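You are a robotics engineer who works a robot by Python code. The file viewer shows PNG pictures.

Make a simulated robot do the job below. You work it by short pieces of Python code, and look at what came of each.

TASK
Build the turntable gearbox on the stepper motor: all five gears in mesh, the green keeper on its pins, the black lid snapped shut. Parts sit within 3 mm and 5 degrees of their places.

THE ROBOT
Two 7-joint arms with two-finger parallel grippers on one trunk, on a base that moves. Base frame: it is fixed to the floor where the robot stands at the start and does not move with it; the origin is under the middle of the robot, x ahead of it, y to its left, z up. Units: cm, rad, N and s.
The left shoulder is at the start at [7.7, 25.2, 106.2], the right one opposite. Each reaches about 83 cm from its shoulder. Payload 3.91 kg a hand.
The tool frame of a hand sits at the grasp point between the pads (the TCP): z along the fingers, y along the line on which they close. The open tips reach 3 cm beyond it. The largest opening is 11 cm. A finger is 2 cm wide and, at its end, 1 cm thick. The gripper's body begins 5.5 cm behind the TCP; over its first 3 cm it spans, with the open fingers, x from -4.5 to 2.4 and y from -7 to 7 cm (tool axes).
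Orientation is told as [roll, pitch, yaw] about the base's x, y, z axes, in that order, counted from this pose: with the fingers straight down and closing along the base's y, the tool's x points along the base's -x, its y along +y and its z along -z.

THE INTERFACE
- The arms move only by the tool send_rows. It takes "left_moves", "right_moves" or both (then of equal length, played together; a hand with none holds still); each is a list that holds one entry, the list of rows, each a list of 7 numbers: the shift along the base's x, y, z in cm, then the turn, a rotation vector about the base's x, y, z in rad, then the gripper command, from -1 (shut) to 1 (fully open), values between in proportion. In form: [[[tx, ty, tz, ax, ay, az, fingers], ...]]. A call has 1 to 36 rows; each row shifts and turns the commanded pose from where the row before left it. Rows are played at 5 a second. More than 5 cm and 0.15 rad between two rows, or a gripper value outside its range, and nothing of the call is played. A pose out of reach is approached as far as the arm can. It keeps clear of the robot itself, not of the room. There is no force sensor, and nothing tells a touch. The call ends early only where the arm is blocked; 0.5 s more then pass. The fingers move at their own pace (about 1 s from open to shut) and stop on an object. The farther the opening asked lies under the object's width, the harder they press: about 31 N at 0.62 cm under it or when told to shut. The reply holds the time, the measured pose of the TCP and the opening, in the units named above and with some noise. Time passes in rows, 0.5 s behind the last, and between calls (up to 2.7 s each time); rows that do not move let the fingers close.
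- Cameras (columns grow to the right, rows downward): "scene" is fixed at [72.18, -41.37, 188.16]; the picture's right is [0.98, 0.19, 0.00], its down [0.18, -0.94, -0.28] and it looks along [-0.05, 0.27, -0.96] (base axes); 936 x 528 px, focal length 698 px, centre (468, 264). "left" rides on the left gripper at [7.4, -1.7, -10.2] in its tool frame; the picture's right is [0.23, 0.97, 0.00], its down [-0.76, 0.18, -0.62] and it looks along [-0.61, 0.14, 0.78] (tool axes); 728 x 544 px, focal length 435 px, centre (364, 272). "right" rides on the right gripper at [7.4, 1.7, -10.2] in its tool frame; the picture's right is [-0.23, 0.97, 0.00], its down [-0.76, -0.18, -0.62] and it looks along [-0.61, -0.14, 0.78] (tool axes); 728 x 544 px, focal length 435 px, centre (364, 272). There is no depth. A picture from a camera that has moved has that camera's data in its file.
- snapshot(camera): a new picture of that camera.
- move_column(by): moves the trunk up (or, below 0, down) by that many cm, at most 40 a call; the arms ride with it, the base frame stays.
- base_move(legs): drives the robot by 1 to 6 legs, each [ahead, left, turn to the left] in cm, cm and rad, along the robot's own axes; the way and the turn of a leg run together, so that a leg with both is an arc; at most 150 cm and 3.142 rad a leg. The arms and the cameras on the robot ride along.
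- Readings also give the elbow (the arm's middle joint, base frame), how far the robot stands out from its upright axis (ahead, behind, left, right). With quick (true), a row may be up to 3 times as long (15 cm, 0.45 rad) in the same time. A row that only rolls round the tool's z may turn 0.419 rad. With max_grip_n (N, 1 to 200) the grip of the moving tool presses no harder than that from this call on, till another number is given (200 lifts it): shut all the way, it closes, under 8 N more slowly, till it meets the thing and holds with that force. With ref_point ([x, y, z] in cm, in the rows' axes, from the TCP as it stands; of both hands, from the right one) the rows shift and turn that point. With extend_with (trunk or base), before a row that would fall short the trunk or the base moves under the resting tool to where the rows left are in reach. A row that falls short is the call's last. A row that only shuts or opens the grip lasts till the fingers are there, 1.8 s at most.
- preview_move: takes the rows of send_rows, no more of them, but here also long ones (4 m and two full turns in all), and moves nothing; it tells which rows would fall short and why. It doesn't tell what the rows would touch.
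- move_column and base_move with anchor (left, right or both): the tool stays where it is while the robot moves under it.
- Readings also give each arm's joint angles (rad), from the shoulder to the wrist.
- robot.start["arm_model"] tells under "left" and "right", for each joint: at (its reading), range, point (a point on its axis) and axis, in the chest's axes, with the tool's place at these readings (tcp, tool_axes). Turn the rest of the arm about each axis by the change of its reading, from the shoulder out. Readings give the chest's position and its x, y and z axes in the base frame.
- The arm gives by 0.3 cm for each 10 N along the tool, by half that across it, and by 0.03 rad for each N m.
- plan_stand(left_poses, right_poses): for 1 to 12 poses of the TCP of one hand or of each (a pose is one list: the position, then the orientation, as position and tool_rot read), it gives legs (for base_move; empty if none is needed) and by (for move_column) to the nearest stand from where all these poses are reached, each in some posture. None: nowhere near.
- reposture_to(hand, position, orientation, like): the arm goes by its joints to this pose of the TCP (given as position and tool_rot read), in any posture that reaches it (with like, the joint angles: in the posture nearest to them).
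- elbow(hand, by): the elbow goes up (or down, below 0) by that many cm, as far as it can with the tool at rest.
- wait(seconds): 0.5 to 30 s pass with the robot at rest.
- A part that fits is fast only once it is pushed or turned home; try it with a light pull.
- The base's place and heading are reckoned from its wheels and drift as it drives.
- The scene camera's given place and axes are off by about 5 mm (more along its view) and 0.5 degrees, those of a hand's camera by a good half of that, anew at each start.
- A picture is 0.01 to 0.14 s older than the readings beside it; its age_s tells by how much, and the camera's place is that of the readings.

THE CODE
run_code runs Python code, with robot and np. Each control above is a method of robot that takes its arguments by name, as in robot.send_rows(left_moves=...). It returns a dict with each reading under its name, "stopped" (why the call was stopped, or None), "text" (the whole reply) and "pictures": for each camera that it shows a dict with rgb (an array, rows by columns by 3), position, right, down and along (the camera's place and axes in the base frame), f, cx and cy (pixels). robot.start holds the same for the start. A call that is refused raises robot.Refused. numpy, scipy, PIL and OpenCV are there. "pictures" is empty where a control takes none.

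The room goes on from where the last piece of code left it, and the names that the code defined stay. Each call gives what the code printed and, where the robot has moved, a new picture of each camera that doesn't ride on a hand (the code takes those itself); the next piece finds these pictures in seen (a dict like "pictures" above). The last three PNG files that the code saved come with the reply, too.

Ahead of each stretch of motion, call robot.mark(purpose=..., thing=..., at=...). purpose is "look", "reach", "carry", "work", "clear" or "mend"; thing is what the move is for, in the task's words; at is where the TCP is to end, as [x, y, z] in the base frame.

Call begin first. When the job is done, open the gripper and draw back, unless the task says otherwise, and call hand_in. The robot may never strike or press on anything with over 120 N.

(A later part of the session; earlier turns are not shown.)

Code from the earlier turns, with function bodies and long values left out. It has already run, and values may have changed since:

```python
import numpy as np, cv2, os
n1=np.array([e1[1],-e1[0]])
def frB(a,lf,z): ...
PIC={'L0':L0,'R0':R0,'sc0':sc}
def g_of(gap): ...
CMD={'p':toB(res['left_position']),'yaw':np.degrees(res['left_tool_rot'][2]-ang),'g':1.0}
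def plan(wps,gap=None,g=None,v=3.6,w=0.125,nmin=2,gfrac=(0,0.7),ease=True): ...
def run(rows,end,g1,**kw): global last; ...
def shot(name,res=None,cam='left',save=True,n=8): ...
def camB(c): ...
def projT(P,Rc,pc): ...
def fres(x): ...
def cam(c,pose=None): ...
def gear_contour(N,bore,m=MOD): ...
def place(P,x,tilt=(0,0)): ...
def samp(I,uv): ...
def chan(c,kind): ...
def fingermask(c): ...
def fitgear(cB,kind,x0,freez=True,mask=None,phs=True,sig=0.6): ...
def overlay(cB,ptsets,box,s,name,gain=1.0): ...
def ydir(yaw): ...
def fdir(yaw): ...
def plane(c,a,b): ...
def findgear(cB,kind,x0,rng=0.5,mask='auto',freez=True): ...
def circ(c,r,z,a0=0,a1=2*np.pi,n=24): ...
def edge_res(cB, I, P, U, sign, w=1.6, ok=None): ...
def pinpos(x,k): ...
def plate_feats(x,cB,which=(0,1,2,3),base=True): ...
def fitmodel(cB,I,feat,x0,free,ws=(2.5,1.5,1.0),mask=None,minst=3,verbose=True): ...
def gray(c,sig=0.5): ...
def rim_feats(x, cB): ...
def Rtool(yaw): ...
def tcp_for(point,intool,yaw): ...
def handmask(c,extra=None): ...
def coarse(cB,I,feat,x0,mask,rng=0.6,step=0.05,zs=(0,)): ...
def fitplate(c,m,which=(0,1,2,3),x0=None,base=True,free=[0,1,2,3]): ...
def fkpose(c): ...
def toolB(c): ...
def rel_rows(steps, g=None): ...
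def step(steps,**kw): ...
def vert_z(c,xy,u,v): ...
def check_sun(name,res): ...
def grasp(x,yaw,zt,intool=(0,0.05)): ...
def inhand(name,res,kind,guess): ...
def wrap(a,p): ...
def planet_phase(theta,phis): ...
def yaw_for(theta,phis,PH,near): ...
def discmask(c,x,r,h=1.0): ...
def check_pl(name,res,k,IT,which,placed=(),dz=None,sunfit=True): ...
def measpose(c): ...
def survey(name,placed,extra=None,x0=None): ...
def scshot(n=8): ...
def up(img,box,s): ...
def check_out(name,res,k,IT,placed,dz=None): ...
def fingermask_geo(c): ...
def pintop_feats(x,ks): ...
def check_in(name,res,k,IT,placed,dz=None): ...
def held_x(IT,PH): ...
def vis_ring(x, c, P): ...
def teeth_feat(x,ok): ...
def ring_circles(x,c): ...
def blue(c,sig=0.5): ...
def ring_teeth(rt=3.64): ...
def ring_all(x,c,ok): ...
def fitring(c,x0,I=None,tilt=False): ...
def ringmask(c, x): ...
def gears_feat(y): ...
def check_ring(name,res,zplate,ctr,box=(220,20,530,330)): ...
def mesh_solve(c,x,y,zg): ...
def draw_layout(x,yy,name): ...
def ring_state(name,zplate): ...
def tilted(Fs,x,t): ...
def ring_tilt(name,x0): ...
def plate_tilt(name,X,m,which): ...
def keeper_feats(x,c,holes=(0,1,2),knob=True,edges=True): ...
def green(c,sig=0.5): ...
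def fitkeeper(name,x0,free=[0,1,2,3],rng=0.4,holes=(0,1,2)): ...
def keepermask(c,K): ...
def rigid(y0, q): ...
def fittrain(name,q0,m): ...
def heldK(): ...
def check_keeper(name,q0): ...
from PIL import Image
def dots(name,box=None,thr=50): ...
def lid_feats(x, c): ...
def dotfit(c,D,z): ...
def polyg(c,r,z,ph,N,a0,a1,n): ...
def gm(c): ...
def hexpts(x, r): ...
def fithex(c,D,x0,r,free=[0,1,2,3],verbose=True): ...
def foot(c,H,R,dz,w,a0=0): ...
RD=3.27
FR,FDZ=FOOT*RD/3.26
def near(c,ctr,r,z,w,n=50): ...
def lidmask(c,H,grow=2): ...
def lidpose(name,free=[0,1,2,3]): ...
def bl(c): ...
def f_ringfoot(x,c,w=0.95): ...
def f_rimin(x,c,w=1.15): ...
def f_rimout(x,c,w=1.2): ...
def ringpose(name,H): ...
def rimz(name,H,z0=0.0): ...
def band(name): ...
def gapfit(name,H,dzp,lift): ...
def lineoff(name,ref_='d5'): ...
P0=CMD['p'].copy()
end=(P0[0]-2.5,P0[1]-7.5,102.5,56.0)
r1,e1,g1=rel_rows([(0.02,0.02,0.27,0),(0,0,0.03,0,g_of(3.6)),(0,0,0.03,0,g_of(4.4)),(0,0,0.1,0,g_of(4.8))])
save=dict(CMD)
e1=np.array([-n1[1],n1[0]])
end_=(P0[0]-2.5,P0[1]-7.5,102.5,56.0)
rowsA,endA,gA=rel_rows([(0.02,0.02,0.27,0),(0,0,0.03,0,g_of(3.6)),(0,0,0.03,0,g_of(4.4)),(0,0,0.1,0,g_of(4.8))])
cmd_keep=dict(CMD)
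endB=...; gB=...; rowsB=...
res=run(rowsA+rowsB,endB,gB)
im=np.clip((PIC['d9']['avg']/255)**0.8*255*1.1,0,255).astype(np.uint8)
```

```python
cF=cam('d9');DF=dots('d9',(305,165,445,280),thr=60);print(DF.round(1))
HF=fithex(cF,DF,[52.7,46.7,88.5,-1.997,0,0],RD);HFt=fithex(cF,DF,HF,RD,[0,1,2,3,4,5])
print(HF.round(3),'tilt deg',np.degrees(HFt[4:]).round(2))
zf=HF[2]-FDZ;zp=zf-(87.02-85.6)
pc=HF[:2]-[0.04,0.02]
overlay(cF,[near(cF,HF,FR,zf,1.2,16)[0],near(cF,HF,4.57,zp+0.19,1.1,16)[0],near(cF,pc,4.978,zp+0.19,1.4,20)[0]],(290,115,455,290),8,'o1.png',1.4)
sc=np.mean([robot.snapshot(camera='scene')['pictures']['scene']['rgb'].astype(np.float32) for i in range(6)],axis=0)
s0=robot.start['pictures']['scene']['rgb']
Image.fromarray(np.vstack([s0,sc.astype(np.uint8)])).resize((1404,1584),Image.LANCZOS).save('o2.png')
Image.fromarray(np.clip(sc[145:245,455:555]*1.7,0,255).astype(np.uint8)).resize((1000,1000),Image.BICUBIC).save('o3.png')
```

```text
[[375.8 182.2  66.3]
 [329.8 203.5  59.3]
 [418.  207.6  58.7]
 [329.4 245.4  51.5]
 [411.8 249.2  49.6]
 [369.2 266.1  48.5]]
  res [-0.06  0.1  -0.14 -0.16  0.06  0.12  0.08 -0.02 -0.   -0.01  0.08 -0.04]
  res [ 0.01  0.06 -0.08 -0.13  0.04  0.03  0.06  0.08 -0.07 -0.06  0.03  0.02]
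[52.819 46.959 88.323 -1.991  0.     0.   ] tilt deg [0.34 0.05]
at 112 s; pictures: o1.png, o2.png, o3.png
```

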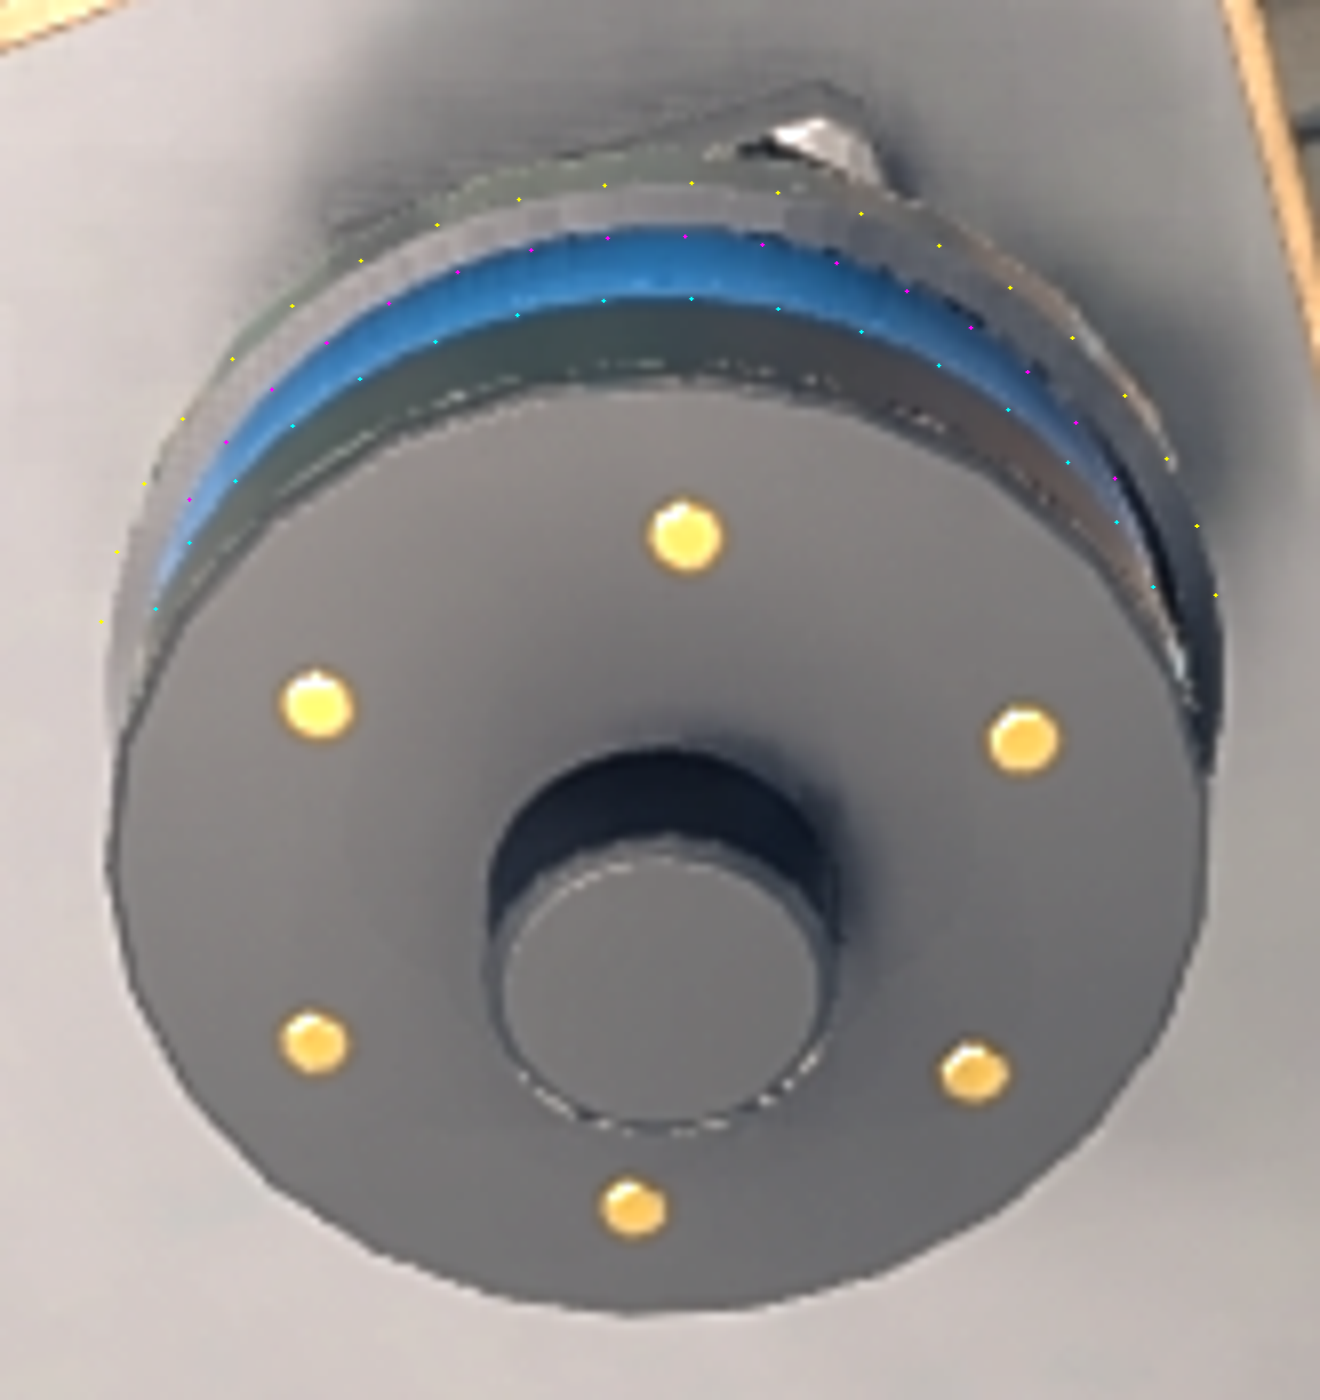

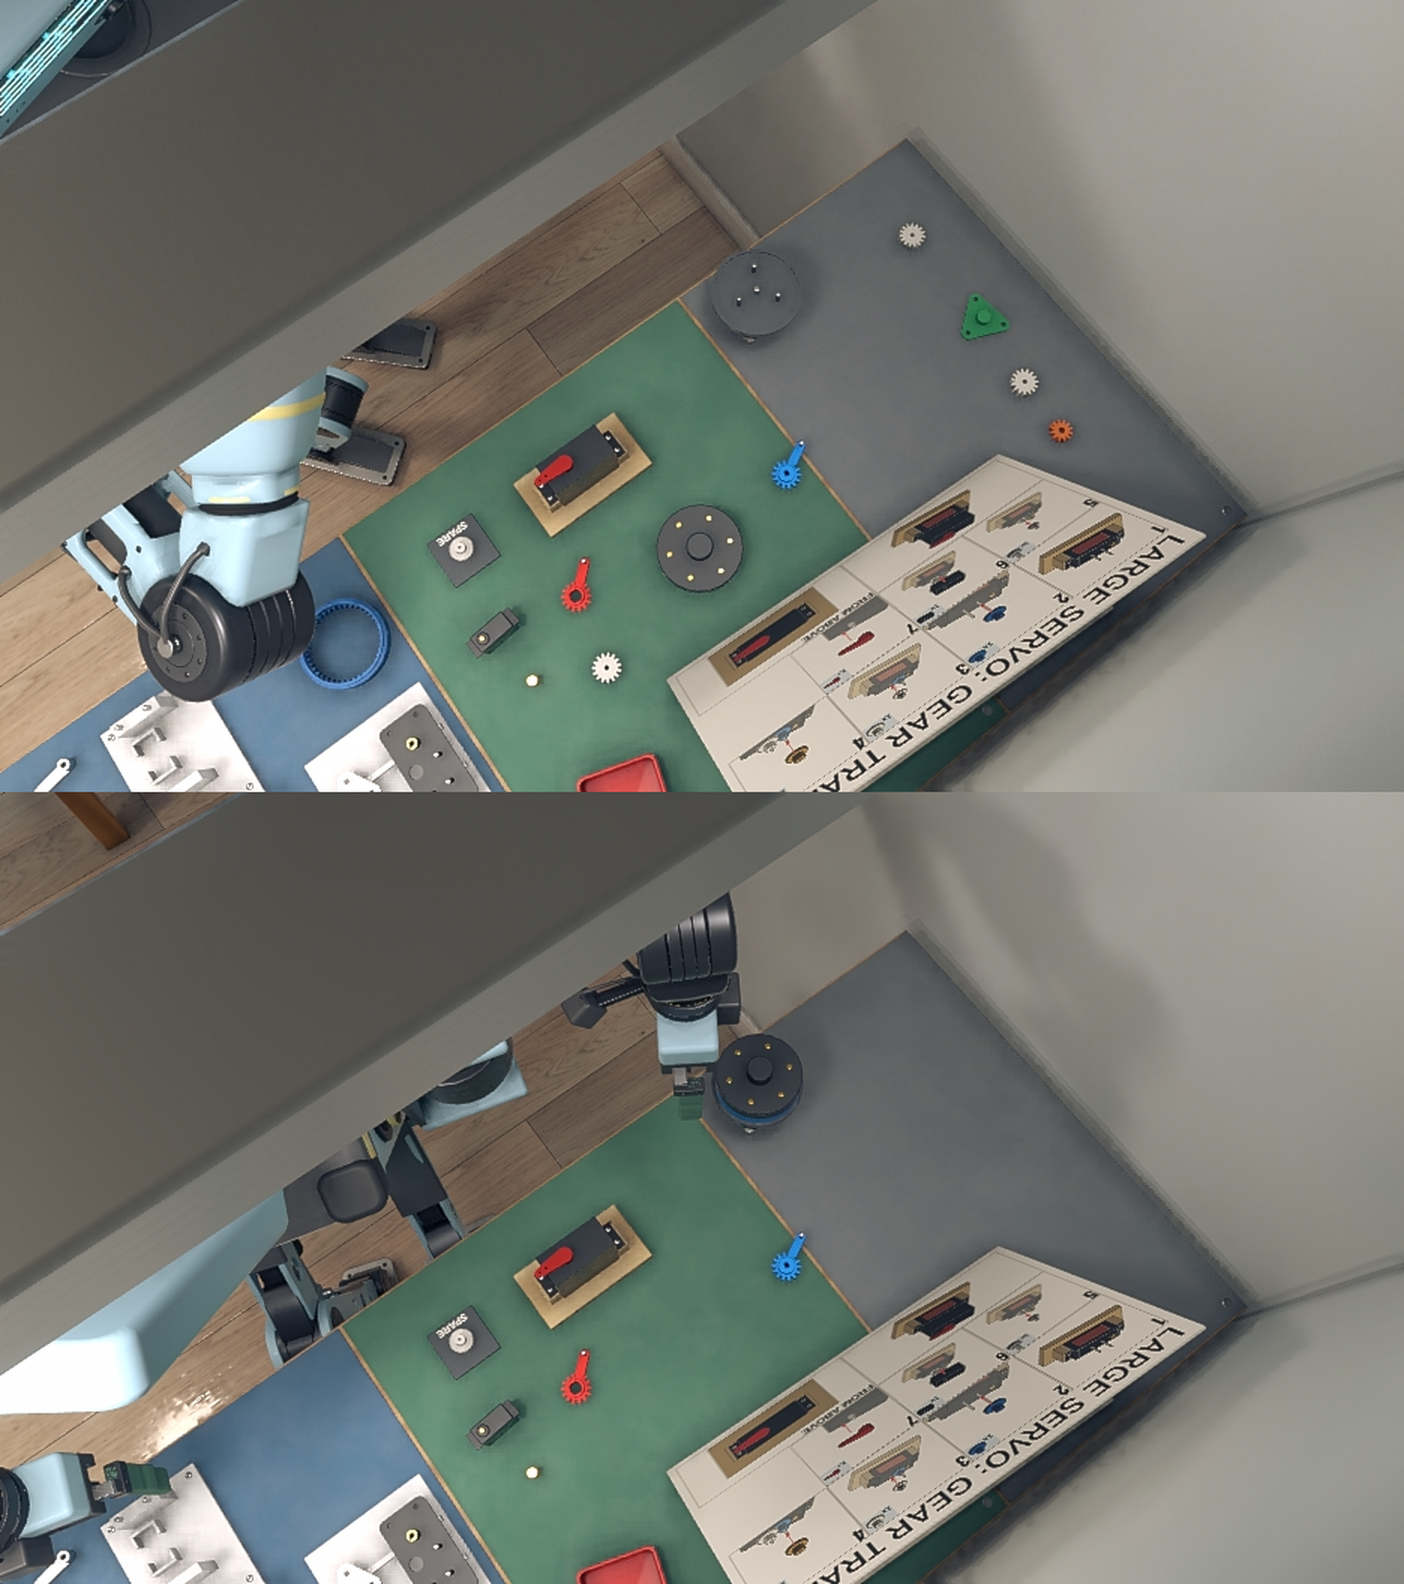

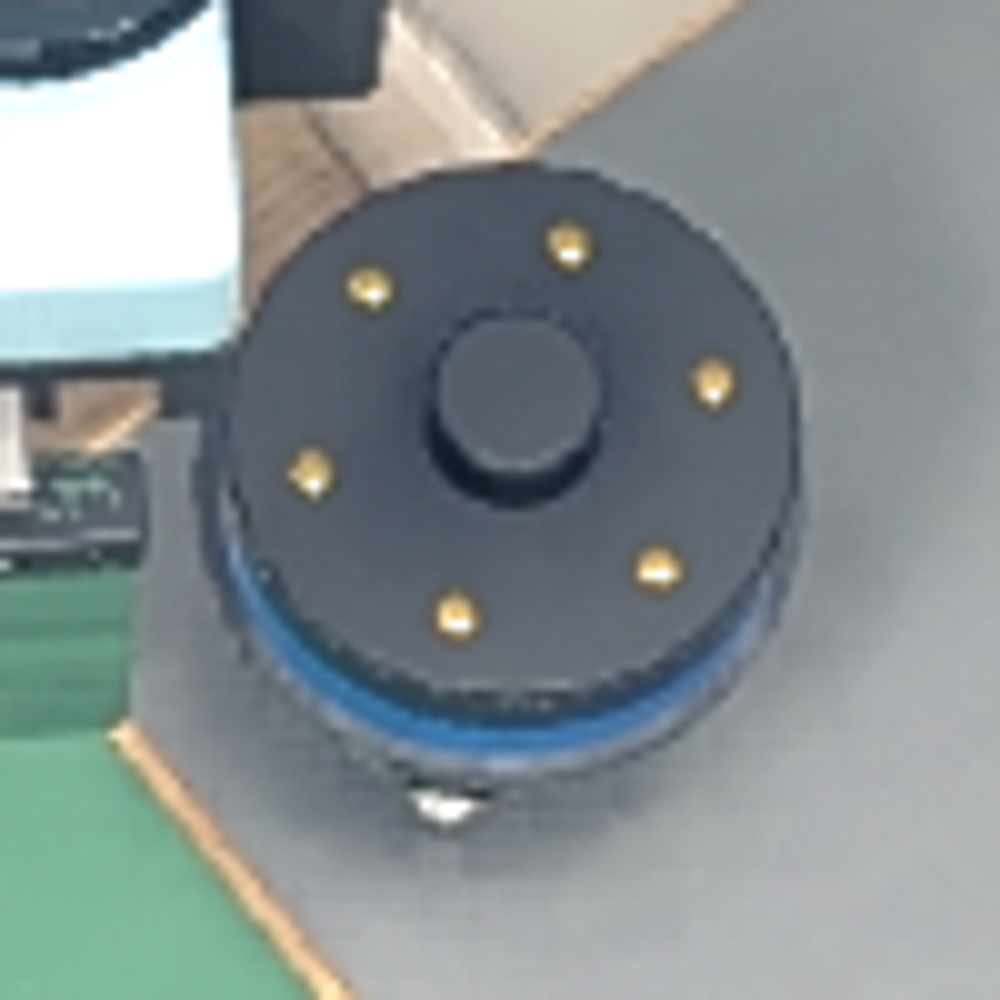

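Request:
hand_in()

```text
Handed in.
```

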